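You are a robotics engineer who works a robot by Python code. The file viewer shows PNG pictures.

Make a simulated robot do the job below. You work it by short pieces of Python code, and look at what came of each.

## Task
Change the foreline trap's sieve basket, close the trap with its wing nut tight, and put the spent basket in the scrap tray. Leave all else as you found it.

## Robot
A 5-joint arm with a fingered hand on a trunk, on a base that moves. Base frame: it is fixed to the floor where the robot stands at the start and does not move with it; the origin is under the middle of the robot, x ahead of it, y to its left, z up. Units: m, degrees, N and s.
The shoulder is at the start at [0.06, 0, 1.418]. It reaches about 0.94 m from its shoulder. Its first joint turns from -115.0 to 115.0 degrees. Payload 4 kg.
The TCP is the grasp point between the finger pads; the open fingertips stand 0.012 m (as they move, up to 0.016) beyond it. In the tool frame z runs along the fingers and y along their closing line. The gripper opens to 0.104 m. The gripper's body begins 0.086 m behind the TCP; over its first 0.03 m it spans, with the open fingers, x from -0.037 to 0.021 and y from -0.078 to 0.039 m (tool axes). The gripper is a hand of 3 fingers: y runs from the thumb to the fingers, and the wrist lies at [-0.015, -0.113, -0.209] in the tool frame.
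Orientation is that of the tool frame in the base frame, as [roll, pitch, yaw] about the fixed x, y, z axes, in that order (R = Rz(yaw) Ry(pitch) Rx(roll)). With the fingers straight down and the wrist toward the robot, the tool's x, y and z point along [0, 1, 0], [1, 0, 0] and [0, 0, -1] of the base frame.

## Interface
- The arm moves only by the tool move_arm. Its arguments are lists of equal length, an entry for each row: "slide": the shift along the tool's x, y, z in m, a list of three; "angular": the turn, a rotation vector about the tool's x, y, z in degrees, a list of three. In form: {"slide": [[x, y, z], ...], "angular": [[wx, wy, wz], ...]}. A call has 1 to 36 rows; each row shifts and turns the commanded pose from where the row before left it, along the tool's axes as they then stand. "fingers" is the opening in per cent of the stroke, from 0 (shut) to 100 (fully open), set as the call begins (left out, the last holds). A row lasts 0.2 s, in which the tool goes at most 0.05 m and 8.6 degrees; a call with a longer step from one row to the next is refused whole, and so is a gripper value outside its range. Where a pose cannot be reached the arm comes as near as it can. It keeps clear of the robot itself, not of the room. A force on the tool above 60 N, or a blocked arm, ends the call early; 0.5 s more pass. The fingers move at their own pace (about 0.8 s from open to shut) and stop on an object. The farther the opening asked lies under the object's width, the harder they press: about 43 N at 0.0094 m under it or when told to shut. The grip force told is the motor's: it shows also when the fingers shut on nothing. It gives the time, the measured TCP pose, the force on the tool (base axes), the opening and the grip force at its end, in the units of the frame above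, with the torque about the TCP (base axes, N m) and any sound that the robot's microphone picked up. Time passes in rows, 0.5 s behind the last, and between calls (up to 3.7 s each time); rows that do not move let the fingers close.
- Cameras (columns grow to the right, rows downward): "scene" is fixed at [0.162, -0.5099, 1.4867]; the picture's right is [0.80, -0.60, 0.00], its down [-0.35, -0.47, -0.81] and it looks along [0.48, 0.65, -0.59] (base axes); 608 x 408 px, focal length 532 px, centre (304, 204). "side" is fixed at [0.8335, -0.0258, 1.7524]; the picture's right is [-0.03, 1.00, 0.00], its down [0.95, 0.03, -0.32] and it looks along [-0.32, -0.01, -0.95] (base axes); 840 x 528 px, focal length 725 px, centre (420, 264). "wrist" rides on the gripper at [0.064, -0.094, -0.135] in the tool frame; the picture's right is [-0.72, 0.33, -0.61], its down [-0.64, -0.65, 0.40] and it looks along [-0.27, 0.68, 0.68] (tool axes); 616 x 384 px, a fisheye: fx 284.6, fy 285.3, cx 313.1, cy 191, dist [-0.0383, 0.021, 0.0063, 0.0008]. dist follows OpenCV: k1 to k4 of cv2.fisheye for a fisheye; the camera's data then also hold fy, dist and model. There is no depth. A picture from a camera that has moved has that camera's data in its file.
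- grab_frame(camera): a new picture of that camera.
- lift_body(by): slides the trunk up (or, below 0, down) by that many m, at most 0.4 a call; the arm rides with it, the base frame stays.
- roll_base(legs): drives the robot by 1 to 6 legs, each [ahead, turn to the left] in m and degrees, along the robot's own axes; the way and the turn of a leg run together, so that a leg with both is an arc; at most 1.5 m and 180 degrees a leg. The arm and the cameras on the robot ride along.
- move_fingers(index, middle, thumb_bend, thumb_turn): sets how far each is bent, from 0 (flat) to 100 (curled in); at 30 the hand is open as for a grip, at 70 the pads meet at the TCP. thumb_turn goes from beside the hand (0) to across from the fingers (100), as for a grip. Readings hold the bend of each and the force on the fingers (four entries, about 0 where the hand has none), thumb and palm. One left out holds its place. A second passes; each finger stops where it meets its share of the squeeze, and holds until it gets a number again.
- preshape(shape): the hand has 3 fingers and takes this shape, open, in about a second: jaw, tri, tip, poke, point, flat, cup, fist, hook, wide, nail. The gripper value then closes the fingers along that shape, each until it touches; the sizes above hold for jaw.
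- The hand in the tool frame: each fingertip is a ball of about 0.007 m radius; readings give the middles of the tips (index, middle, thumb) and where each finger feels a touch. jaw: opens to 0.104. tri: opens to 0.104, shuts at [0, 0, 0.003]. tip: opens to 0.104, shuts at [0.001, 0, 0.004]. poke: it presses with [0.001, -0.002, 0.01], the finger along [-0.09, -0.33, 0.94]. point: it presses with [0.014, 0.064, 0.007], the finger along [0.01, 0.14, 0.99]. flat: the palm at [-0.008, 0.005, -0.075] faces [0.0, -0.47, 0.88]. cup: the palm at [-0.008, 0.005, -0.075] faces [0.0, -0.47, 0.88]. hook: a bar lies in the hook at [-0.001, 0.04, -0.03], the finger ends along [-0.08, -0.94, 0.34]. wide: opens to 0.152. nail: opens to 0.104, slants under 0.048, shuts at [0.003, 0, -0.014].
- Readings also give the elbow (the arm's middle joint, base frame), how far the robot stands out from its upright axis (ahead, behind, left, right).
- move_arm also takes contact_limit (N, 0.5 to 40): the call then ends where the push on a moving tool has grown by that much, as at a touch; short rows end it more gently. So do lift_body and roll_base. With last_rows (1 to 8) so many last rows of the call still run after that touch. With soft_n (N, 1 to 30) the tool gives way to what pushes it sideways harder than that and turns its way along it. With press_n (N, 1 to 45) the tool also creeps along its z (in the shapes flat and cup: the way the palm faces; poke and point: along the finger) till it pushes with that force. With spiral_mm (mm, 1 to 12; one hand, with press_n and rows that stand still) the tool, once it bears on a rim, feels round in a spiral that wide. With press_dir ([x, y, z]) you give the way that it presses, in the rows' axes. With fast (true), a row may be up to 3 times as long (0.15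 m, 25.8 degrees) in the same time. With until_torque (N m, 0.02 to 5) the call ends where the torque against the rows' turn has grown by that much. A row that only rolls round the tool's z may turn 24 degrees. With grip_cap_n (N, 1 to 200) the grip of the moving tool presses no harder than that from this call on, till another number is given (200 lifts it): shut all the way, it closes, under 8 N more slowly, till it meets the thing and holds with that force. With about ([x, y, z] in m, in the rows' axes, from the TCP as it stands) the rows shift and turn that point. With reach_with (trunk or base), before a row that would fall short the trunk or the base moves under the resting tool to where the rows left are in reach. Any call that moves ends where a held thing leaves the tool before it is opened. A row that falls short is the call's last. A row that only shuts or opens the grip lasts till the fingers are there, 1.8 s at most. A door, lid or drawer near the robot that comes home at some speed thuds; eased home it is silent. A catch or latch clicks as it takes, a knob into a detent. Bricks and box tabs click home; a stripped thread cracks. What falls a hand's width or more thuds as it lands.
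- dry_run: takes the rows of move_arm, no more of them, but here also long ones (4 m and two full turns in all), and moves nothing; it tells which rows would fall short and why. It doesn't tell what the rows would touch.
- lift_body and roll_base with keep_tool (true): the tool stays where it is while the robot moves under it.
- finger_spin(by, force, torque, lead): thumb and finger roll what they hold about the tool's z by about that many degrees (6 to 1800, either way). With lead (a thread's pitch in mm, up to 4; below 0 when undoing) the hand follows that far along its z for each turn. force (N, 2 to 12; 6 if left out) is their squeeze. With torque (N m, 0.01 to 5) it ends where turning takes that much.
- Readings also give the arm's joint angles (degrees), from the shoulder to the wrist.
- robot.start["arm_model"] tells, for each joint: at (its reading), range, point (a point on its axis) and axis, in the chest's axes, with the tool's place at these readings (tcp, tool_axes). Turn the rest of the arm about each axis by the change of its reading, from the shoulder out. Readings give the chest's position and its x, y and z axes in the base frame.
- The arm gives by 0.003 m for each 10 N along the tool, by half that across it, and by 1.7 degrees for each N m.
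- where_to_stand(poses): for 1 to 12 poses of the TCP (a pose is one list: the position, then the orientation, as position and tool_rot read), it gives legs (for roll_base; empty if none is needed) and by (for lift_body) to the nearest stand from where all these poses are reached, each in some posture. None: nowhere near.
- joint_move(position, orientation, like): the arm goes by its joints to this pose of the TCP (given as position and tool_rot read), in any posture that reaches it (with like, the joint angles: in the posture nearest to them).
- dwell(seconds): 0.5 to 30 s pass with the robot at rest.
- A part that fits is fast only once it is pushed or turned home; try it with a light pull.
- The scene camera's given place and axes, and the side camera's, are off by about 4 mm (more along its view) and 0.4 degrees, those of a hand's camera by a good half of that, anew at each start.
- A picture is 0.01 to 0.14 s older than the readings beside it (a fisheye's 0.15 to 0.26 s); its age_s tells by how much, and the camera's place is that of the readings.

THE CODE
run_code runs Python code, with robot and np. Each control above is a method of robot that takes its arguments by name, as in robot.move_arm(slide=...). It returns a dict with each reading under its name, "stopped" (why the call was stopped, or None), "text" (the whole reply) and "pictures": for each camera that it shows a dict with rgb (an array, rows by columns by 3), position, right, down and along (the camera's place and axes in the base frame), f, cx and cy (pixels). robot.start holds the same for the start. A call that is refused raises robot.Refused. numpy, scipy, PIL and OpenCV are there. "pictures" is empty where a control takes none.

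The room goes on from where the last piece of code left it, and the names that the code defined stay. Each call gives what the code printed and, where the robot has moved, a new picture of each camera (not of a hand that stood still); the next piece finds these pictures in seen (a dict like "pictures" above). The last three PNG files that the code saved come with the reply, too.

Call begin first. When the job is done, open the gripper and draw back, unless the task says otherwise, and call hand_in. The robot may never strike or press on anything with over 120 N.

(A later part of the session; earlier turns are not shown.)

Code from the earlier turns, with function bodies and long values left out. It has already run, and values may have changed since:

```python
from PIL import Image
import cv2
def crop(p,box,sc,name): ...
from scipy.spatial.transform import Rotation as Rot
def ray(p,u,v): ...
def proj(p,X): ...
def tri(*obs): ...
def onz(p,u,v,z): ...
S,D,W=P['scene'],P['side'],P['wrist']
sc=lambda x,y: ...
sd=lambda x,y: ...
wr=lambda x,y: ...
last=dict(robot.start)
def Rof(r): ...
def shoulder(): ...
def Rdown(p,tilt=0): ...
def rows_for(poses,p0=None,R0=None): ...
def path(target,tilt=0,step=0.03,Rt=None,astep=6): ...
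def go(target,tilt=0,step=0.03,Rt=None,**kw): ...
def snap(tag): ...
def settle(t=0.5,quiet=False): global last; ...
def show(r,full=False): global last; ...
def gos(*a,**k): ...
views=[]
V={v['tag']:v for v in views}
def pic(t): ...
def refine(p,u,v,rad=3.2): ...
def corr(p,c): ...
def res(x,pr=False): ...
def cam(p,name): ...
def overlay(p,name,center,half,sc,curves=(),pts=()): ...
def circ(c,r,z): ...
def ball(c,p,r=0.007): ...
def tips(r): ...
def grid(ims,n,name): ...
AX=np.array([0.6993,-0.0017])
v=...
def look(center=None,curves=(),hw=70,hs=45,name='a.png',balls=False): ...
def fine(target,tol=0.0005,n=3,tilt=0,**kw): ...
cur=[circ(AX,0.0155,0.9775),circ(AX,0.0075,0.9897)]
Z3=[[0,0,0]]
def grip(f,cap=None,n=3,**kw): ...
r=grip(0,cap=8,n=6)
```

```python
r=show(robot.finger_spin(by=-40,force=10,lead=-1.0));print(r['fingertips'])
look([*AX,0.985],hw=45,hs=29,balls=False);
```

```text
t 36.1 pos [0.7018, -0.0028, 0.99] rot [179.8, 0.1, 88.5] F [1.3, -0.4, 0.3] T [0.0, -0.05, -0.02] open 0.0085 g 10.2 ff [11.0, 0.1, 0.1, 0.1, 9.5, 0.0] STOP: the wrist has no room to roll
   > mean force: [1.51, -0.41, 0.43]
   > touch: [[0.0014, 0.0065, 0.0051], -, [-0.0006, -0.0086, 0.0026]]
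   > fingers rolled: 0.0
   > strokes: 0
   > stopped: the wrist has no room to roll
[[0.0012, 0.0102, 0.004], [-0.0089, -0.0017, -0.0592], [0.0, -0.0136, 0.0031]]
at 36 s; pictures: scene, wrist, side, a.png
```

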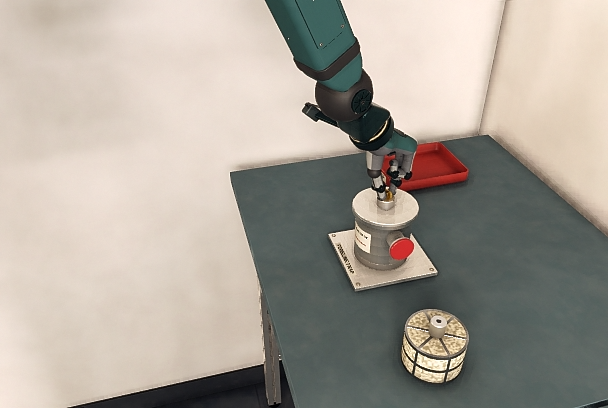

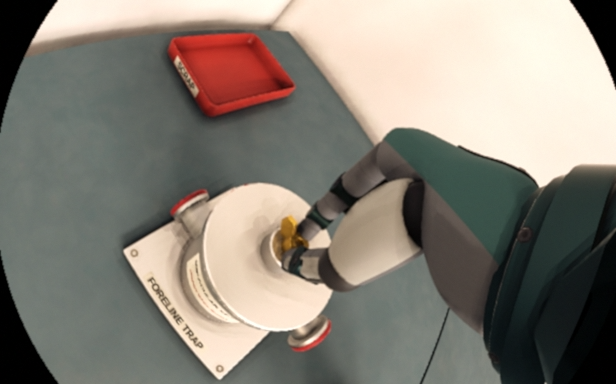

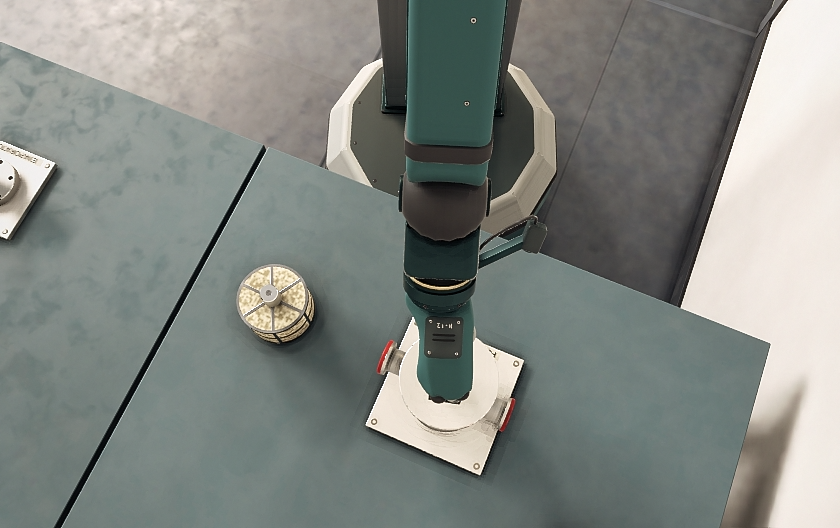

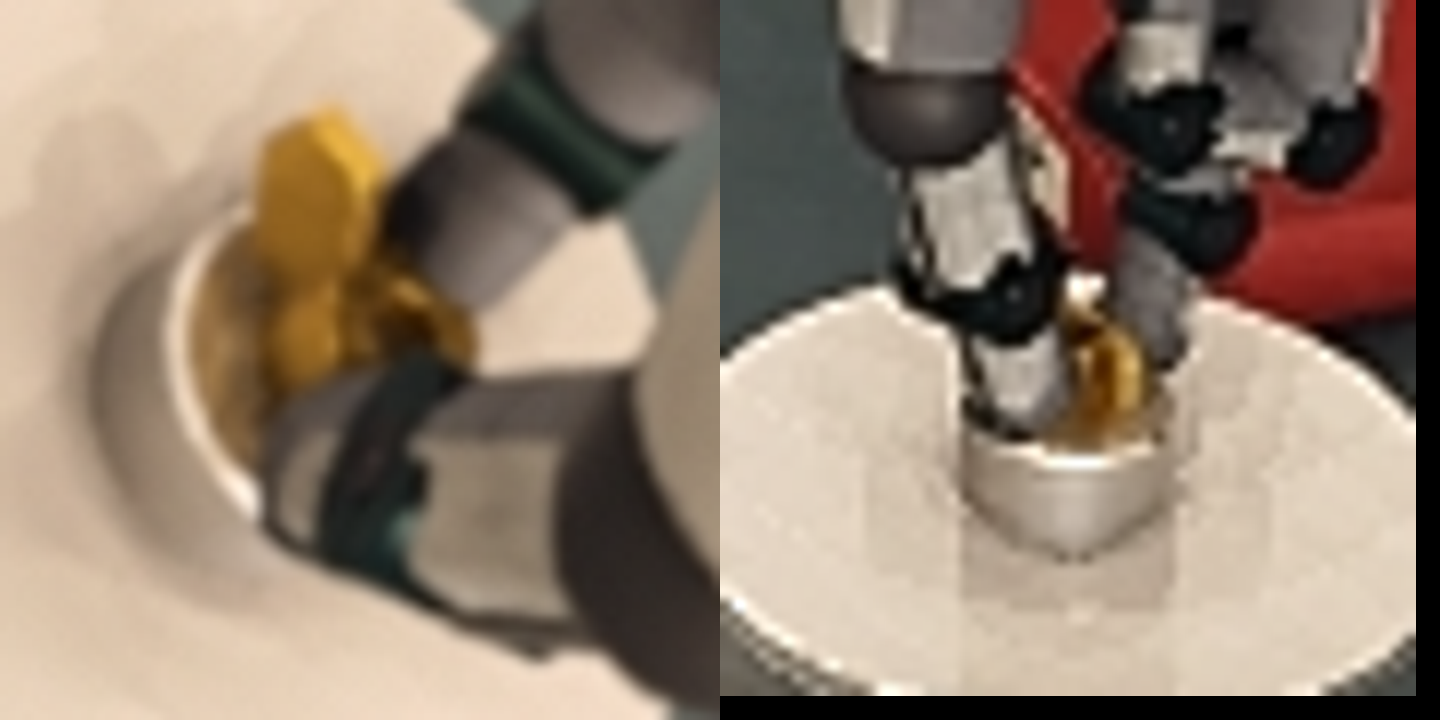

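```python
try:
    r=show(robot.finger_spin(by=-30,force=10));print(r['fingertips'])
except robot.Refused as e: print('refused',e)
look([*AX,0.985],hw=45,hs=29,balls=False);
```

```text
t 41.1 pos [0.7014, -0.0028, 0.9902] rot [179.9, 0.3, 88.7] F [0.3, -0.5, -0.3] T [0.01, 0.02, -0.01] open 0.0172 g 0.1 ff [0.0, 0.0, 0.0, 0.1, 0.1, 0.0] STOP: it turns too hard, or the strokes slip, at about 0.04 N m
   > fingers rolled: -18.0
   > strokes: 2
   > stopped: it turns too hard, or the strokes slip, at about 0.04 N m
[[0.0029, 0.0137, 0.0035], [-0.0094, -0.0028, -0.0521], [-0.001, -0.018, 0.0026]]
at 41 s; pictures: scene, wrist, side, a.png
```

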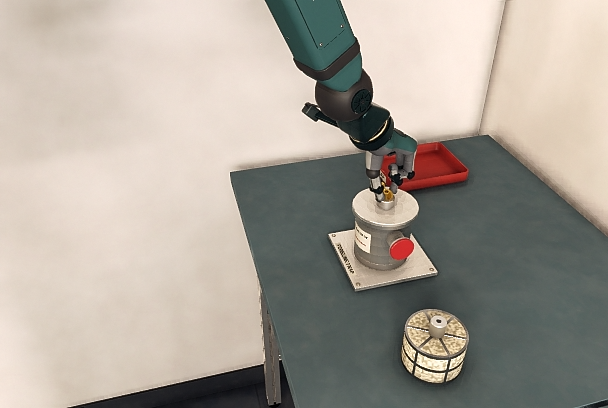

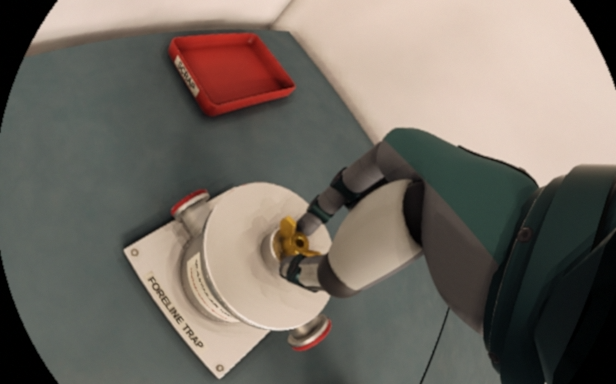

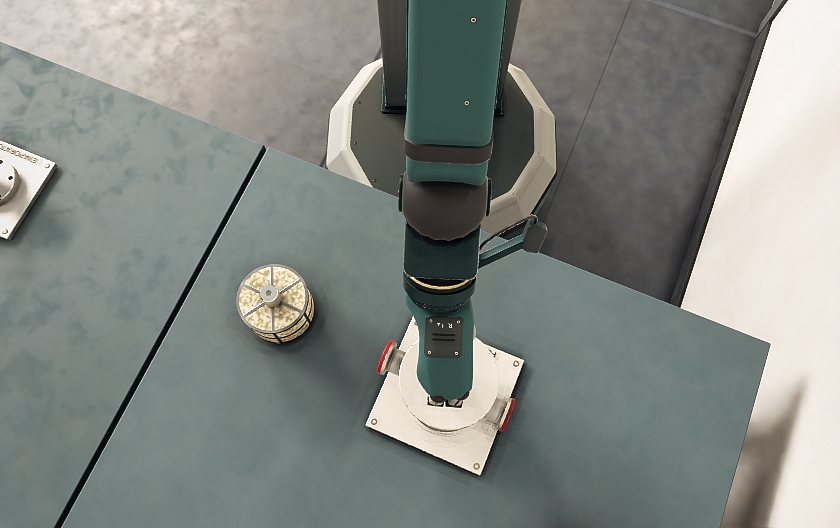

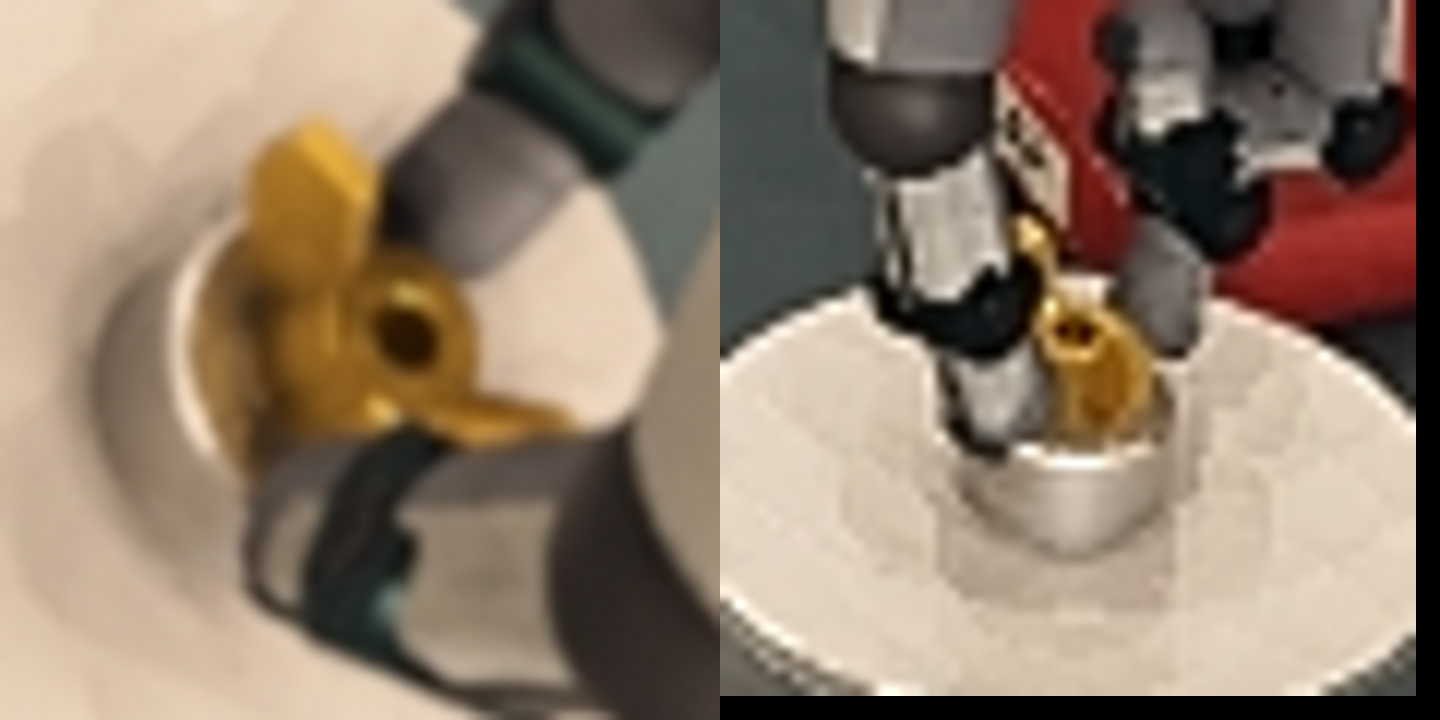

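```python
grip(45,n=3)
gos([0.6998,-0.0017,1.025],step=0.01)
from scipy.optimize import minimize
def ymask(rgb):
    f=rgb.astype(float);s=(f[...,0]+f[...,1])/2
    sat=(s-f[...,2])/(s+8);g=f[...,1]/(f[...,0]+1)
    return np.clip((sat-0.33)/0.25,0,1)*np.clip((g-0.42)/0.1,0,1)
WP=np.array([[0.006,0.002],[0.015,0.005],[0.0195,0.012],[0.0185,0.018],[0.013,0.017],[0.007,0.010]])
NUT=dict(r=0.0075,h=0.012,t=0.0035,wp=WP)
def nutparts(c,w,N=None,R=None):
    N=N or NUT
    a=np.linspace(0,2*np.pi,20,endpoint=False)
    hub=np.array([[N['r']*np.cos(t),N['r']*np.sin(t),z] for t in a for z in (0,N['h'])])
    e=np.array([np.cos(w),np.sin(w),0]);n=np.array([-e[1],e[0],0]);out=[hub]
    for s in (1,-1): out.append(np.array([s*r*e+[0,0,z]+k*n*N['t']/2 for r,z in N['wp'] for k in (1,-1)]))
    if R is not None: out=[o@R.T for o in out]
    return [o+c for o in out]
def sil(q,parts,x0,y0,n,ss=6):
    m=np.zeros((n*ss,n*ss),np.uint8)
    for P_ in parts:
        uv=((proj(q,P_)-[x0,y0]+.5)*ss-.5)*16
        cv2.fillConvexPoly(m,cv2.convexHull(uv.round().astype(np.int32)),255,cv2.LINE_AA,4)
    return cv2.GaussianBlur(cv2.resize(m.astype(np.float32)/255,(n,n),interpolation=cv2.INTER_AREA),(0,0),0.7)
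def prep(p,name,c,half=36):
    q=cam(p,name);u=proj(q,c)[0];x0,y0=int(u[0]-half),int(u[1]-half)
    im=np.array(Image.fromarray(p['rgb']).crop((x0,y0,x0+2*half,y0+2*half)))
    y=ymask(im);y=cv2.morphologyEx(y.astype(np.float32),cv2.MORPH_CLOSE,np.ones((1,1)))
    return q,x0,y0,2*half,y,im
pp=[prep(V[t]['wrist'],'wrist',[*AX,0.987],28) for t in 'ABEF']
def un(x): return dict(r=x[0],h=x[1],t=x[2],wp=x[3:15].reshape(6,2))
def rs(x):
    N=un(x);out=[]
    for i,(q,x0,y0,n,y,im) in enumerate(pp):
        out.append((sil(q,nutparts(np.array([*AX,0.9897-N['h']]),x[15],N),x0+x[16+2*i]*1000,y0+x[17+2*i]*1000,n)-y).ravel())
    out.append((x[3:15]-WP.ravel())/0.003);out.append(x[16:]/0.001)
    return np.concatenate(out)
x0=np.r_[0.0075,0.012,0.0035,WP.ravel(),np.radians(69),np.zeros(8)]
def lsq(fun,x0,steps,it=12):
    x=x0.copy();r=fun(x);lam=0.01
    for _ in range(it):
        J=np.stack([(fun(x+np.eye(len(x))[i]*steps[i])-fun(x-np.eye(len(x))[i]*steps[i]))/2 for i in range(len(x))],1)
        H=J.T@J
        for k in range(5):
            dx=-np.linalg.solve(H+lam*np.diag(np.diag(H))+1e-9*np.eye(len(x)),J.T@r)*steps
            r2=fun(x+dx)
            if r2@r2<r@r: x=x+dx;r=r2;lam/=3;break
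            lam*=8
        else: break
    return x,r@r
x,c_=lsq(rs,x0,np.r_[np.full(15,0.0003),0.02,np.full(8,0.0003)])
NUT=un(x);W0=np.degrees(x[15]);print(NUT,W0,c_,x[16:]*1000)
def draw(q,x0,y0,im,parts,sc=8):
    b=cv2.resize(im,None,fx=sc,fy=sc,interpolation=cv2.INTER_CUBIC)
    for P_ in parts:
        uv=((proj(q,P_)-[x0,y0]+.5)*sc).round().astype(np.int32);cv2.polylines(b,[cv2.convexHull(uv)],True,(0,80,255),1,cv2.LINE_AA)
    return b
grid([draw(q,x0_+x[16+2*i]*1000,y0+x[17+2*i]*1000,im,nutparts(np.array([*AX,0.9897-NUT['h']]),x[15])) for i,(q,x0_,y0,n,y,im) in enumerate(pp)],2,'a.png')
```

```text
t 42.3 pos [0.7015, -0.0027, 0.9903] rot [179.9, 0.3, 88.7] F [-0.1, 0.3, 0.1] T [-0.03, -0.03, -0.03] open 0.0474 g 0.1 ff [0.0, 0.0, 0.0, 0.0, 0.0, 0.0] STOP: None
   > mean force: [0.19, 0.13, -0.29]
   tips [[0.0008, 0.0307, 0.0037], [-0.0091, -0.0041, -0.047], [0.0, -0.0325, 0.0027]] [52.0, 93.0, 52.0, 100.0]
t 43.5 pos [0.7003, -0.0028, 1.0269] rot [-179.9, -0.1, 88.2] F [0.5, 0.2, -0.4] T [-0.01, -0.01, 0.02] open 0.0474 g 0.0 ff [0.0, 0.0, 0.0, 0.1, 0.0, 0.0] STOP: None
t 44.0 pos [0.7004, -0.0029, 1.0267] rot [-179.9, -0.1, 88.2] F [-0.7, 0.5, 0.0] T [0.02, 0.01, -0.04] open 0.0474 g 0.1 ff [0.0, 0.0, 0.0, 0.0, 0.1, 0.1] STOP: None
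   > mean force: [-0.18, -0.18, -0.15]
{'r': np.float64(0.007486270399013044), 'h': np.float64(0.011462173214442931), 't': np.float64(0.002641910826732469), 'wp': array([[ 0.0088, -0.0011],
       [ 0.0135,  0.0058],
       [ 0.0183,  0.0126],
       [ 0.0176,  0.0187],
       [ 0.0126,  0.0192],
       [ 0.006 ,  0.0121]])} 68.66083855164861 60.80143444151272 [-0.5429  0.2742  0.3427 -1.1004  0.4252 -0.0919  0.2924  1.2235]
at 44 s; pictures: scene, wrist, side, a.png
```

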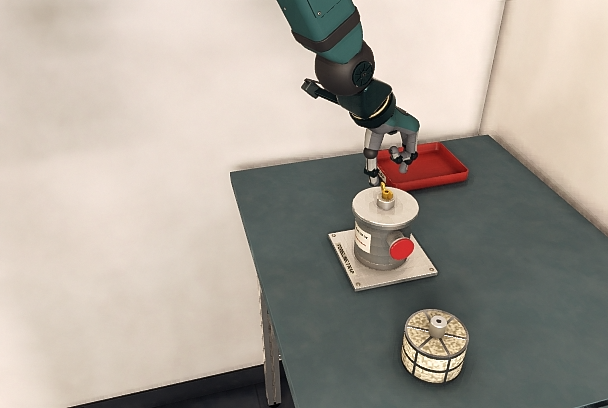

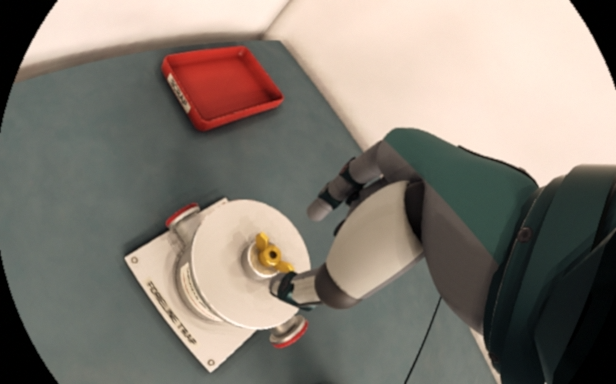

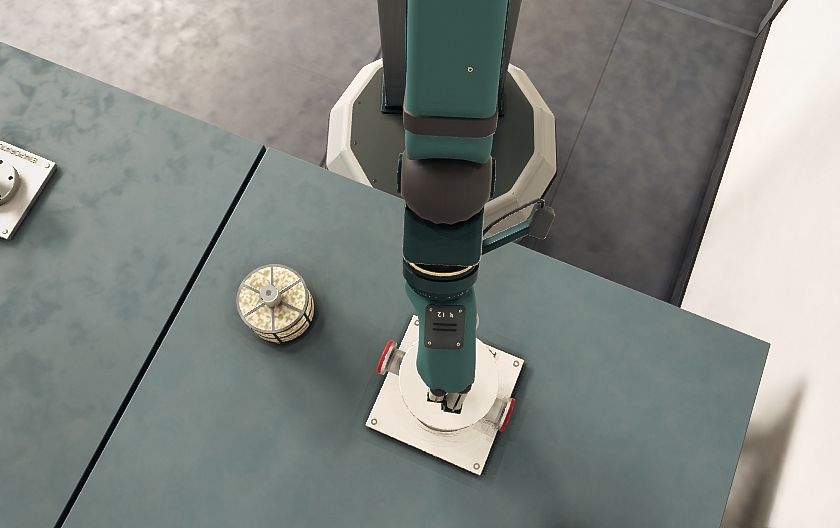

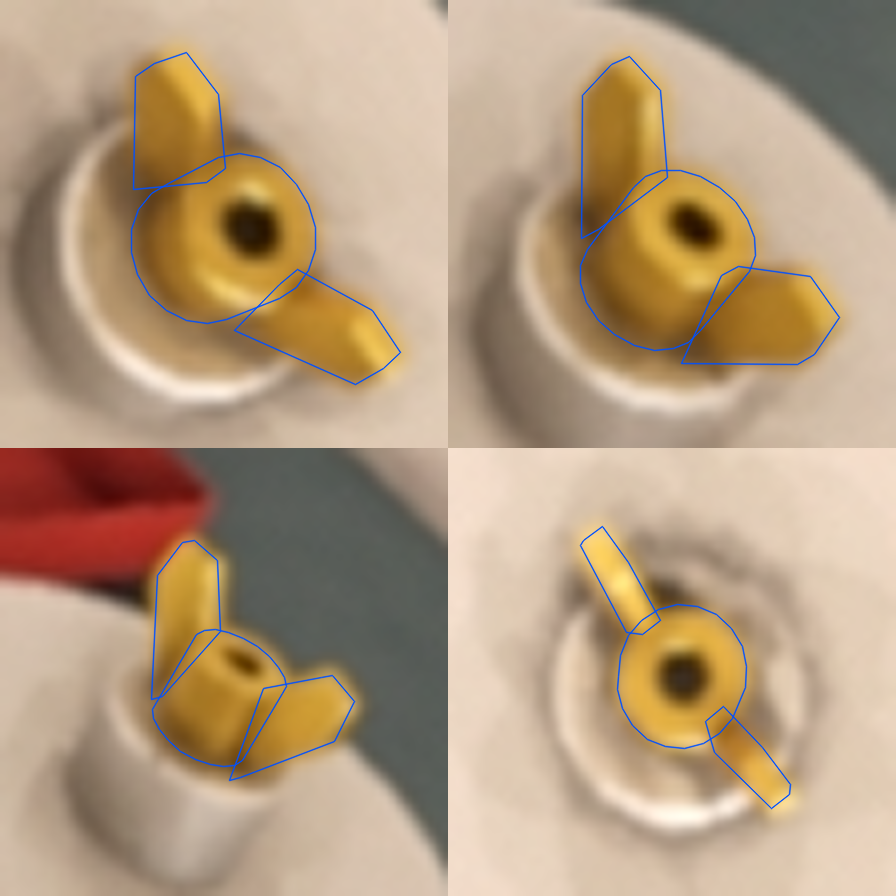

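```python
ZN=0.9897-NUT['h']
def fitnut(v,w0,c0=None,cams=('wrist','scene'),free=(0,1,2),name=None,scan=False,tilt=False):
    c0=np.array([*AX,ZN]) if c0 is None else np.array(c0,float)
    pp=[prep(v[n],n,c0+[0,0,0.009],36 if n=='wrist' else 18) for n in cams]
    def unp(x):
        c=c0.copy();c[list(free)]+=x[1:1+len(free)]
        R=Rot.from_rotvec([x[-2],x[-1],0]).as_matrix() if tilt else None
        return c,R
    def rs(x):
        c,R=unp(x);P_=nutparts(c,x[0],R=R)
        return np.concatenate([(sil(q,P_,x0,y0,n)-y).ravel() for q,x0,y0,n,y,im in pp])
    x=np.zeros(1+len(free)+2*tilt);x[0]=np.radians(w0)
    if scan:
        cs=[(np.sum(rs(np.r_[np.radians(w0+d),x[1:]])**2),d) for d in range(-90,90,10)];x[0]=np.radians(w0+min(cs)[1])
    x,c_=lsq(rs,x,np.r_[0.03,np.full(len(free),0.0004),[0.03]*(2*tilt)])
    c,R=unp(x)
    if name: grid([draw(q,x0,y0,im,nutparts(c,x[0],R=R),sc=int(600/n)) for q,x0,y0,n,y,im in pp],len(pp),name)
    print('nut w %.1f'%np.degrees(x[0]),'base',c,'cost %.1f'%c_,('tilt',np.degrees(x[-2:])) if tilt else '')
    return np.degrees(x[0]),c
fitnut(V['A'],69);fitnut(V['A'],69,cams=('scene',),free=(2,))
v=snap('n1');w,c=fitnut(v,75)
grip(45,cap=200,n=2)
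TIP=np.array(last['fingertips'][0])
def tcp_for(tip,off=None):
    off=TIP if off is None else off
    p=np.array(tip,float)
    for _ in range(3): p=np.array(tip)-Rdown(p)@off
    return p
def orb_pt(th,z,rad=0.0158): return tcp_for([AX[0]+rad*np.cos(np.radians(th)),AX[1]+rad*np.sin(np.radians(th)),z])
def tipstate():
    t=tips(last)[0];d=t[:2]-AX
    return np.degrees(np.arctan2(d[1],d[0])),np.linalg.norm(d),t[2]
def orbit(th0,th1,z0,z1=None,step=10,rad=0.0158,hold=2,**kw):
    z1=z0 if z1 is None else z1
    n=int(np.ceil(abs(th1-th0)/step))
    ps=[orb_pt(th0+(th1-th0)*i/n,z0+(z1-z0)*i/n,rad) for i in range(1,n+1)]
    sl,an=rows_for([(p,Rdown(p)) for p in ps]);sl+=Z3*hold;an+=Z3*hold
    r=robot.move_arm(slide=sl,angular=an,**kw);globals()['last']=r
    th,rr,z=tipstate();F=np.array(r.get('mean force',r['wrist_force']));t=tips(r)[0]
    d=t[:2]-AX
    print('cmd %.0f tip th %.1f r %.4f z %.4f'%(th1,th,rr,z),'F',F,'Mz %.3f'%(d[0]*F[1]-d[1]*F[0]),'ff',r['finger forces'][0],'tip',r['fingertips'][0],r['stopped'],[l for l in r['text'].split('\n') if l.startswith(('sound','touch','heard'))])
    return r
p=orb_pt(15,0.991);fine([p[0],p[1],1.012]);fine(p,contact_limit=4);print(tipstate())
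th=15
for t1 in (40,50,60,70,80):
    r=orbit(th,t1,0.991,step=5,hold=3,contact_limit=20);th=t1
    if r['stopped']: break
print(r['text'])
look([*AX,0.985],hw=45,hs=29);
```

```text
nut w 68.7 base [ 0.6992 -0.0016  0.9793] cost 39.5 
nut w 68.3 base [ 0.6993 -0.0017  0.9778] cost 24.9 
nut w 74.4 base [ 0.6993 -0.0018  0.9788] cost 39.2 
t 44.5 pos [0.7004, -0.0029, 1.0267] rot [-179.9, -0.1, 88.2] F [0.4, 0.5, 0.0] T [0.0, -0.01, 0.03] open 0.0474 g 0.1 ff [0.1, 0.0, 0.1, 0.0, 0.0, 0.1] STOP: None
   > mean force: [-0.24, 0.1, 0.09]
   tips [[0.0008, 0.0307, 0.0037], [-0.0091, -0.0041, -0.047], [0.0, -0.0325, 0.0027]] [52.0, 93.0, 52.0, 100.0]
t 47.3 pos [0.6848, 0.0016, 1.0118] rot [-179.9, 0.0, 88.7] F [0.3, -0.2, -0.7] T [0.0, 0.01, 0.0] open 0.0474 g 0.1 ff [0.1, 0.1, 0.0, 0.0, 0.0, 0.0] STOP: None
   > mean force: [-0.18, 0.03, -0.19]
t 50.3 pos [0.6845, 0.0031, 0.9947] rot [-179.8, 0.0, 88.8] F [-0.2, -0.9, -0.1] T [0.0, 0.01, -0.02] open 0.0474 g 0.0 ff [0.1, 0.0, 0.0, 0.0, 0.0, 0.0] STOP: None
   > mean force: [-0.14, 0.08, 0.05]
(np.float64(17.319142572602235), np.float64(0.016651895073587785), np.float64(0.9908928595432188))
cmd 40 tip th 33.6 r 0.0166 z 0.9912 F [ 0.13 -0.12 -0.17] Mz -0.003 ff 0.0 tip [0.0008, 0.0307, 0.0037] None []
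cmd 50 tip th 44.6 r 0.0151 z 0.9913 F [ 2.17 -0.97  0.9 ] Mz -0.033 ff 2.9 tip [-0.0013, 0.0322, 0.0056] None ['touch: [[0.0001, 0.0275, 0.0049], -, -]']
cmd 60 tip th 47.6 r 0.0146 z 0.9897 F [ 3.6  -1.8   1.59] Mz -0.056 ff 4.0 tip [0.0004, 0.0313, 0.0046] None ['touch: [[0.0015, 0.0257, 0.0036], -, -]']
cmd 70 tip th 84.7 r 0.0169 z 0.9889 F [ 3.   -0.09 -0.12] Mz -0.051 ff 2.0 tip [0.0002, 0.0287, 0.0037] None ['touch: [[-0.0008, 0.024, 0.0041], -, -]']
cmd 80 tip th 78.5 r 0.0176 z 0.9900 F [ 1.77  2.06 -0.28] Mz -0.023 ff 2.4 tip [0.0005, 0.0312, 0.004] None ['touch: [[-0.0016, 0.0249, 0.0039], -, -]']
t: 57.4
position: [0.6716, 0.015, 0.9939]
tool_rot: [179.8, 0.0, 90.1]
wrist_force: [1.6, 1.0, -0.5]
mean force: [1.77, 2.06, -0.28]
ft_torque: [0.02, 0.02, 0.06]
opening: 0.0481
grasp_force: 0.1
shape: tip
bend: [52.0, 93.0, 51.0, 100.0]
finger forces: [2.4, 0.0, 0.0, 0.0, 0.1, 0.1]
fingertips: [[0.0005, 0.0312, 0.004], [-0.0091, -0.0041, -0.047], [0.0, -0.0325, 0.0027]]
touch: [[-0.0016, 0.0249, 0.0039], -, -]
joint angles: [0.1, 66.9, 0.0, 90.6, 0.0, -14.6, -0.2]
elbow: [0.3874, -0.0001, 1.5154]
joints allow a turn about the tool's z of: [0.0, 0.0]
trunk travel left (down, up): [-0.931, 0.059]
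robot x, y, heading: [-0.0009, -0.001, 0.2]
stands out: [0.725, 0.286, 0.326, 0.326]
chest position: [0.0001, -0.0001, 1.4189]
chest axes: [[1.0, 0.0001, -0.0004], [-0.0001, 1.0, -0.0003], [0.0004, 0.0003, 1.0]]
at 57 s; pictures: scene, wrist, side, a.png
```

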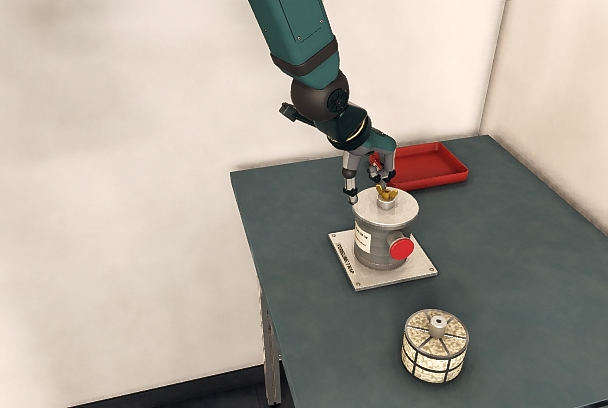

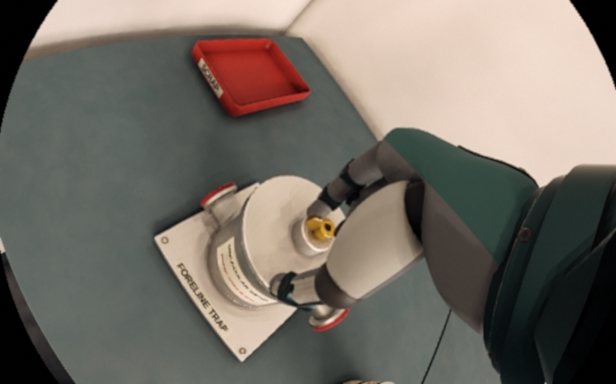

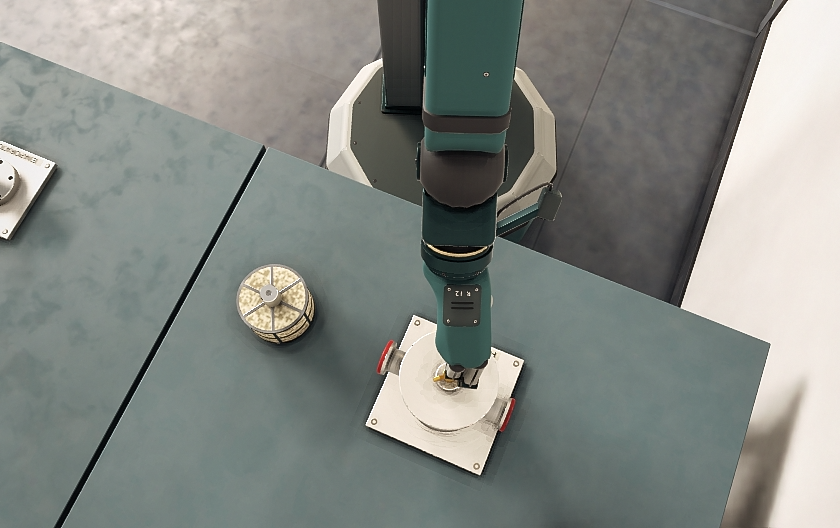

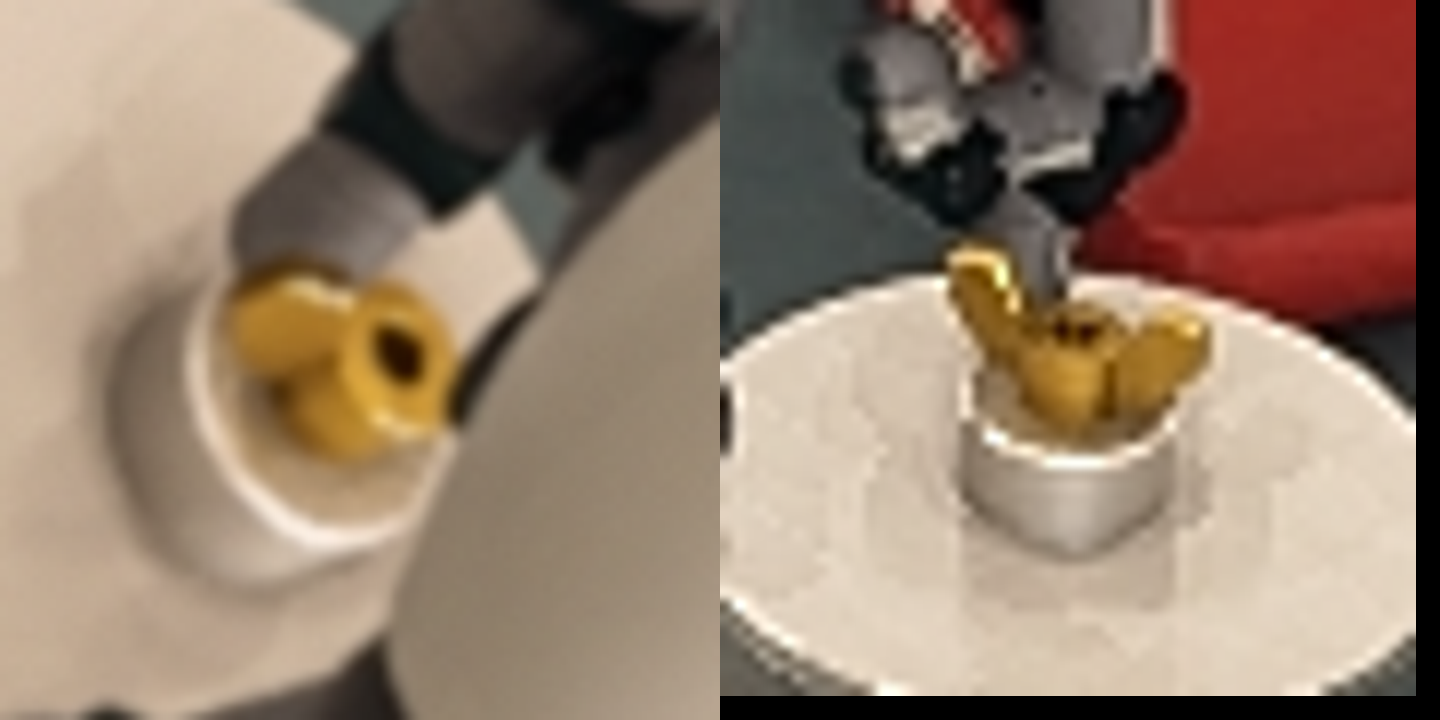

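```python
CMD=None
def sync():
    global CMD
    p=np.array(last['position']);CMD=(p,Rof(last))
def send(poses,hold=0,**kw):
    global CMD,last
    sl,an=rows_for(poses,*CMD);sl+=Z3*hold;an+=Z3*hold
    r=robot.move_arm(slide=sl,angular=an,**kw);last=r
    if r['stopped']: sync()
    else: CMD=poses[-1]
    return r
def extra(r): return [l for l in r['text'].split('\n') if l.strip() and not l.startswith(('t:','position','tool_rot','wrist_force','ft_torque','opening','grasp_force','shape','bend','finger forces','fingertips','joint angles','elbow','trunk travel','robot x','stands out','chest','joints allow','mean force'))]
def orbit(th0,th1,z0,z1=None,step=10,rad=0.0158,hold=2,**kw):
    z1=z0 if z1 is None else z1
    n=int(np.ceil(abs(th1-th0)/step))
    ps=[orb_pt(th0+(th1-th0)*i/n,z0+(z1-z0)*i/n,rad) for i in range(1,n+1)]
    r=send([(p,Rdown(p)) for p in ps],hold,**kw)
    th,rr,z=tipstate();F=np.array(r.get('mean force',r['wrist_force']));t=tips(r)[0]
    d=t[:2]-AX
    print('cmd %.0f tip th %.1f r %.4f z %.4f'%(th1%360,th%360,rr,z),'F',F,'Mz %.3f'%(d[0]*F[1]-d[1]*F[0]),'ff',r['finger forces'][0],'tip',r['fingertips'][0],extra(r))
    return r
sync();orbit(78,55,0.991,rad=0.017);settle();sync()
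th=60
orbit(50,60,0.991)
for t1 in (90,120,150,180,210,242):
    r=orbit(th,t1,0.991,step=7.5,hold=3,contact_limit=20);th=t1
    if r['stopped']: break
orbit(242,225,0.991)
v=look([*AX,0.985],hw=45,hs=29);w,c=fitnut(v,90,cams=('scene',),free=(2,),name='b.png')
```

```text
cmd 55 tip th 57.2 r 0.0133 z 0.9917 F [0.14 2.67 1.87] Mz 0.018 ff 1.7 tip [-0.0003, 0.0301, 0.0053] ['touch: [[-0.0043, 0.0273, 0.0071], -, -]']
t 59.4 pos [0.6765, 0.0097, 0.9961] rot [179.9, 0.1, 89.6] F [0.1, 0.1, -0.5] T [0.04, -0.04, 0.0] open 0.0482 g 0.1 ff [1.2, 0.0, 0.1, 0.1, 0.0, 0.0] STOP: None
   > mean force: [0.19, 0.99, 0.71]
   > touch: [[-0.0046, 0.0291, 0.0071], -, -]
cmd 60 tip th 61.2 r 0.0155 z 0.9904 F [ 0.82  0.1  -0.06] Mz -0.010 ff 0.7 tip [0.0005, 0.0308, 0.0044] ['touch: [[-0.004, 0.0274, 0.0064], -, -]']
cmd 90 tip th 78.0 r 0.0153 z 0.9903 F [2.79 1.27 0.04] Mz -0.038 ff 3.5 tip [-0.0006, 0.0325, 0.0044] ['touch: [[-0.0024, 0.0275, 0.0046], -, -]']
cmd 120 tip th 108.2 r 0.0151 z 0.9916 F [2.59 2.13 0.06] Mz -0.047 ff 3.6 tip [0.0012, 0.0307, 0.0034] ['touch: [[-0.0047, 0.029, 0.005], -, -]']
cmd 150 tip th 144.9 r 0.0161 z 0.9934 F [ 1.52  2.89 -0.2 ] Mz -0.052 ff 2.9 tip [0.0005, 0.0294, 0.004] ['touch: [[-0.0051, 0.0296, 0.0034], -, -]']
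cmd 180 tip th 172.1 r 0.0154 z 0.9909 F [0.23 3.86 0.35] Mz -0.059 ff 3.2 tip [0.0, 0.0301, 0.0042] ['touch: [[-0.0048, 0.0364, -0.0012], -, -]']
cmd 210 tip th 209.0 r 0.0172 z 0.9921 F [-2.46  2.23  1.83] Mz -0.054 ff 3.5 tip [-0.0001, 0.0295, 0.0041] ['touch: [[-0.0012, 0.0386, -0.0019], -, -]']
cmd 242 tip th 239.5 r 0.0170 z 0.9900 F [-2.79  0.56  1.24] Mz -0.046 ff 2.7 tip [-0.0014, 0.0309, 0.004] ['touch: [[0.0027, 0.0421, -0.0023], -, -]']
cmd 225 tip th 228.6 r 0.0145 z 0.9915 F [ 0.07 -0.28 -0.02] Mz 0.003 ff 0.1 tip [0.0008, 0.0309, 0.0041] []
nut w 90.1 base [ 0.6993 -0.0017  0.9776] cost 116.1
at 72 s; pictures: scene, wrist, side, a.png, b.png
```

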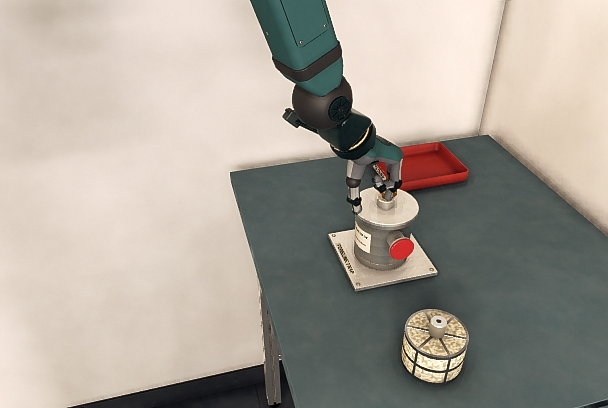

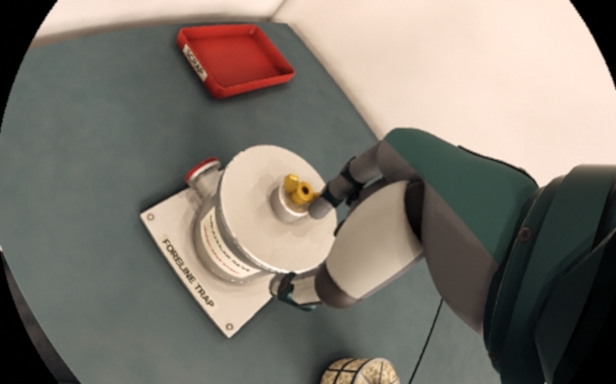

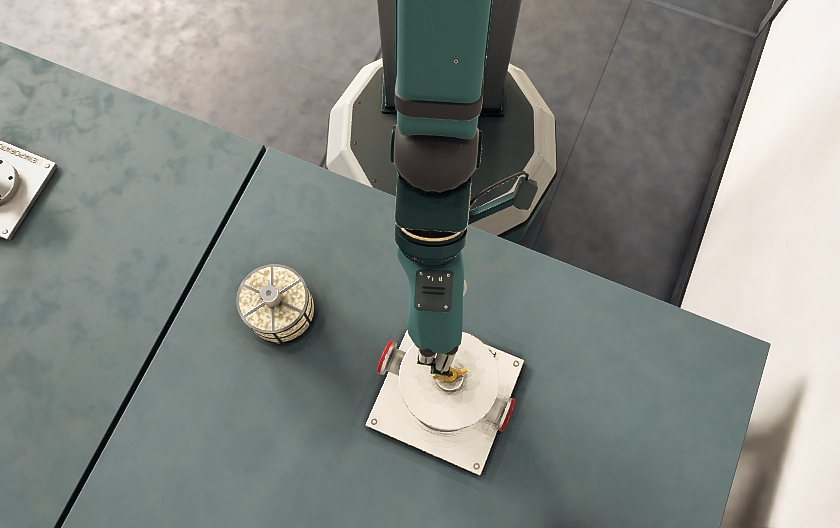

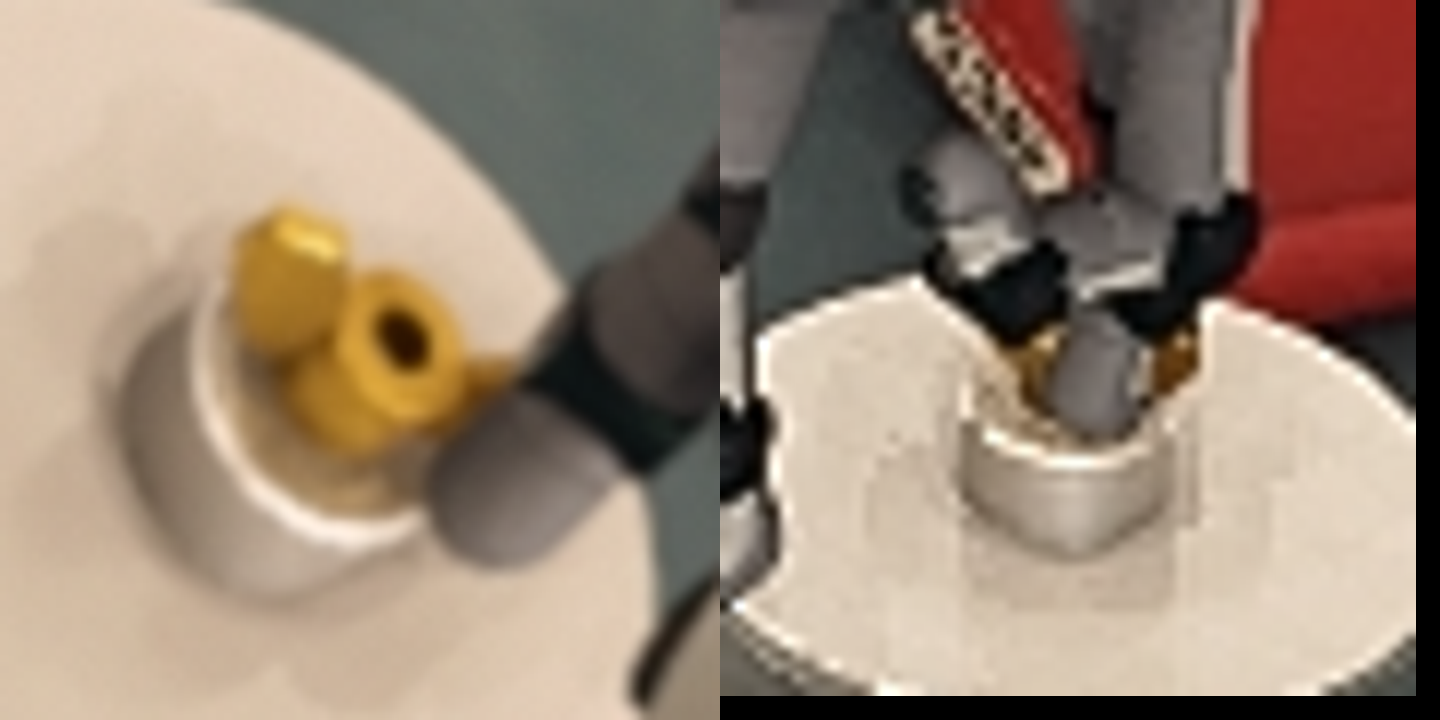

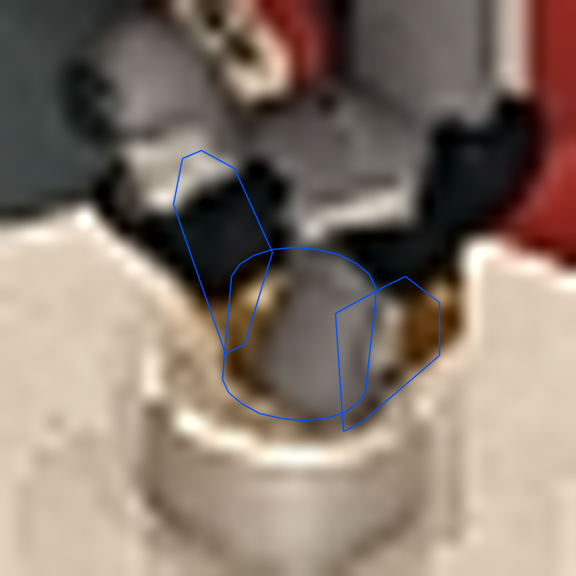

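```python
def line(target,tilt=0,step=0.02,hold=2,quiet=False,**kw):
    p0,R0=CMD;t=np.array(target,float);R1=Rdown(t,tilt)
    e0=Rot.from_matrix(Rdown(p0).T@R0);e1=Rot.from_matrix(Rdown(t).T@R1)
    ang=np.degrees(Rot.from_matrix(R0.T@R1).magnitude())
    n=int(max(1,np.ceil(np.linalg.norm(t-p0)/step),np.ceil(ang/5)));de=(e0.inv()*e1).as_rotvec()
    ps=[]
    for i in range(1,n+1):
        q=p0+(t-p0)*i/n;ps.append((q,Rdown(q)@(e0*Rot.from_rotvec(de*i/n)).as_matrix()))
    r=send(ps,hold,**kw)
    if not quiet: show(r)
    return r
p=CMD[0];line([p[0],p[1],1.035],step=0.01)
line([0.70,0.0,1.045],fingers=100)
v=snap('n2');w,c=fitnut(v,100,name='b.png');fitnut(v,w,cams=('scene',),free=(2,))
r=show(robot.move_fingers(index=25,middle=0));print(r['fingertips'],r['bend'])
look(np.array(last['position'])+[0.02,0,0.01],hw=110,hs=70,balls=True);
```

```text
t 73.3 pos [0.6585, -0.0131, 1.0357] rot [-179.8, -0.1, 87.1] F [-0.2, 0.2, -0.3] T [0.03, -0.06, 0.0] open 0.0483 g 0.1 ff [0.0, 0.0, 0.0, 0.1, 0.0, 0.0] STOP: None
   > mean force: [-0.04, 0.22, 0.17]
t 74.5 pos [0.7016, -0.0014, 1.0461] rot [-179.6, -0.1, 88.4] F [0.4, 1.0, 0.6] T [0.01, -0.02, 0.02] open 0.0935 g 0.0 ff [0.0, 0.1, 0.0, 0.1, 0.0, 0.0] STOP: None
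   > mean force: [0.38, 0.08, -0.12]
nut w 102.8 base [ 0.7015 -0.0002  0.9764] cost 37.6 
nut w 103.4 base [ 0.6993 -0.0017  0.9778] cost 22.3 
t 78.3 pos [0.7017, -0.0013, 1.0461] rot [-179.6, 0.0, 88.5] F [0.2, -0.5, 0.4] T [-0.02, 0.01, -0.04] open 0.11 g 0.0 ff [0.0, 0.0, 0.0, 0.0, 0.0, 0.0] STOP: None
   > mean force: [0.11, -0.15, 0.17]
[[0.0066, 0.0655, 0.0005], [-0.0103, 0.0301, -0.0081], [-0.0002, -0.0596, 0.002]] [25.0, 58.0, 30.0, 97.0]
at 78 s; pictures: scene, wrist, side, b.png, a.png
```

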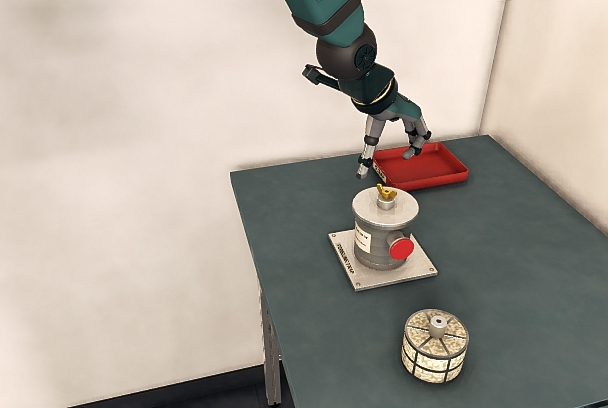

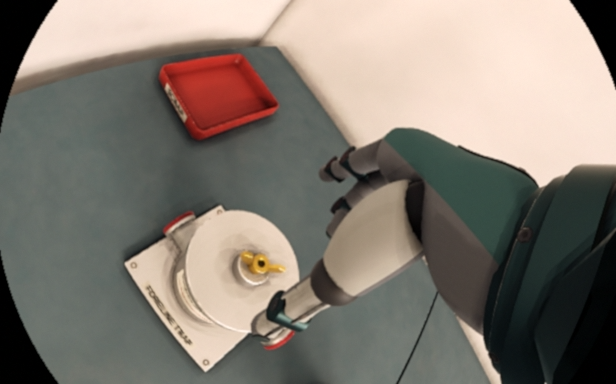

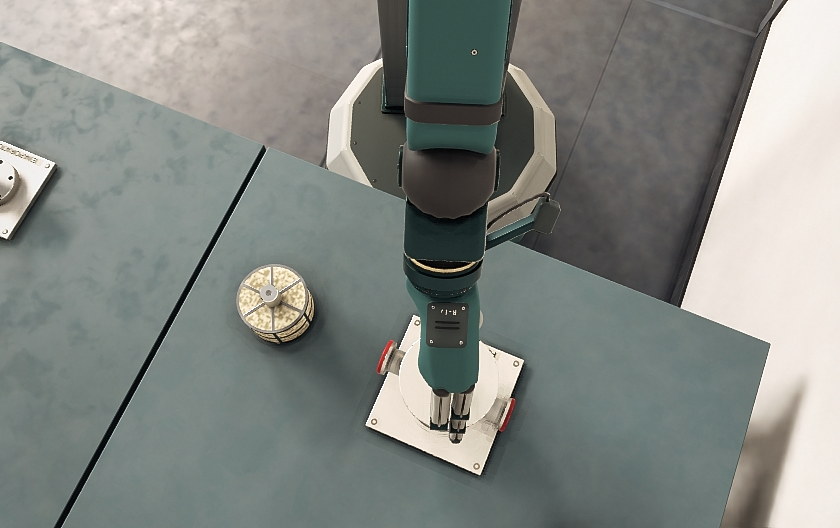

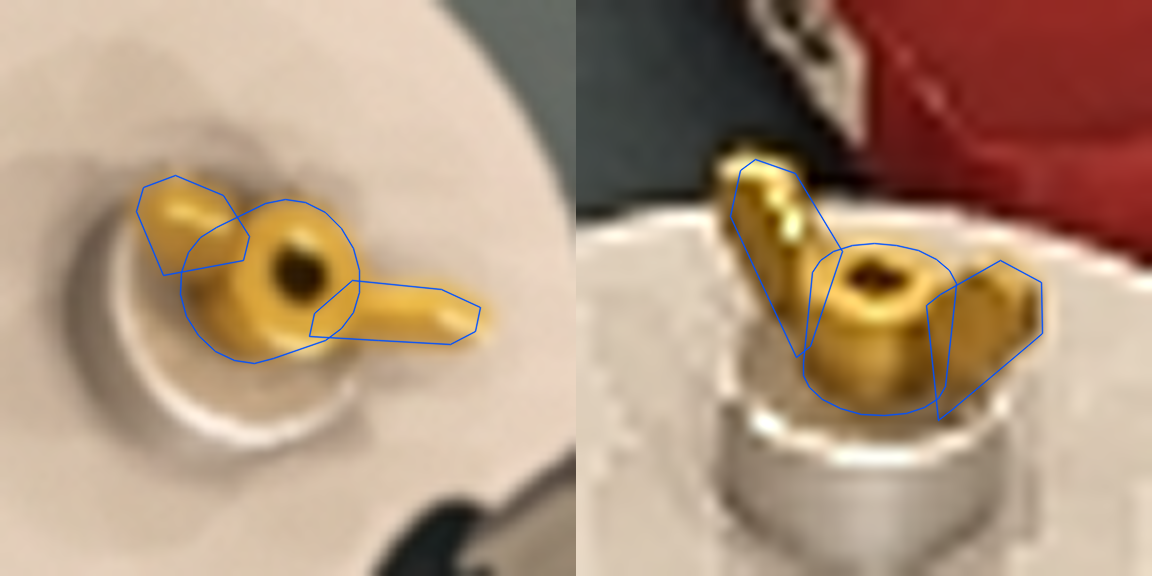

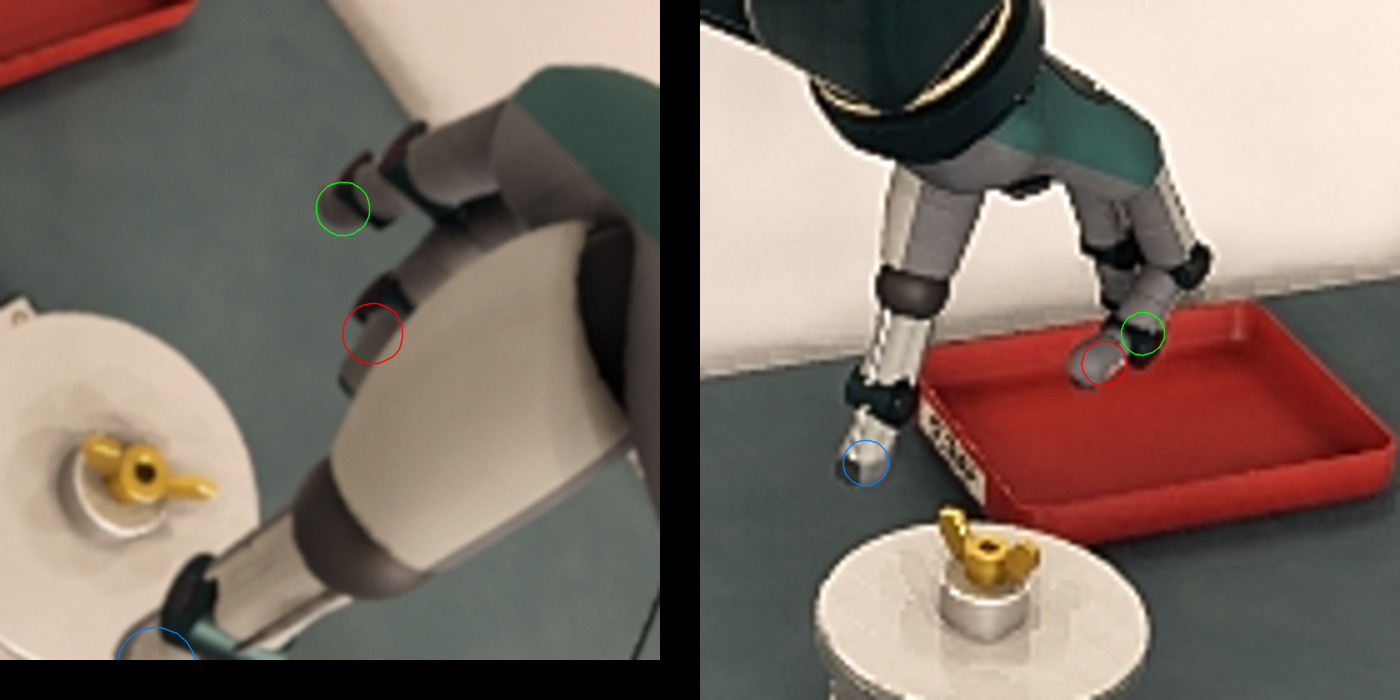

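```python
r=show(robot.move_fingers(index=25,middle=0));print(r['fingertips'],r['bend'])
r=settle(1.0);print(r['fingertips'],r['bend'])
def holez(v,z0=0.990):
    q=cam(v['scene'],'scene');u=proj(q,[*AX,z0])[0];a,b=refine(v['scene'],u[0],u[1],2.8)
    zs=np.linspace(0.98,1.01,301);d=np.linalg.norm(proj(q,np.c_[np.tile(AX,(301,1)),zs])-[a,b],axis=1)
    return round(a,2),round(b,2),round(zs[d.argmin()],4),round(d.min(),2)
v=look(np.array(last['position'])+[0.04,0,0.01],hw=110,hs=70,balls=True)
print(holez({'scene':S}),holez(V['A']),holez(V['F']),holez(v),holez(views[-3]))
```

```text
t 79.6 pos [0.7017, -0.0013, 1.0461] rot [-179.6, 0.0, 88.5] F [0.5, -0.2, -0.4] T [0.01, -0.02, 0.0] open 0.1104 g 0.1 ff [0.1, 0.1, 0.0, 0.0, 0.0, 0.0] STOP: None
   > mean force: [0.2, 0.16, -0.11]
[[0.0066, 0.0655, 0.0005], [-0.011, 0.0916, -0.0104], [0.0, -0.0605, 0.0026]] [25.0, 11.0, 24.0, 98.0]
t 80.6 pos [0.7017, -0.0013, 1.0461] rot [-179.6, 0.0, 88.5] F [-0.8, -0.5, -0.5] T [-0.01, 0.0, -0.03] open 0.1105 g 0.0 ff [0.0, 0.1, 0.0, 0.0, 0.0, 0.0] STOP: None
   > mean force: [-0.06, 0.07, 0.19]
[[0.0066, 0.0655, 0.0005], [-0.0118, 0.1059, -0.0194], [0.0, -0.0605, 0.0026]] [25.0, 0.0, 33.0, 99.0]
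(np.float64(386.51), np.float64(191.65), np.float64(0.9887), np.float64(0.08)) (np.float64(386.5), np.float64(191.64), np.float64(0.9887), np.float64(0.08)) (np.float64(386.5), np.float64(191.68), np.float64(0.9886), np.float64(0.08)) (np.float64(386.23), np.float64(191.0), np.float64(0.9899), np.float64(0.26)) (np.float64(386.22), np.float64(191.0), np.float64(0.9899), np.float64(0.27))
at 81 s; pictures: scene, wrist, side, a.png
```

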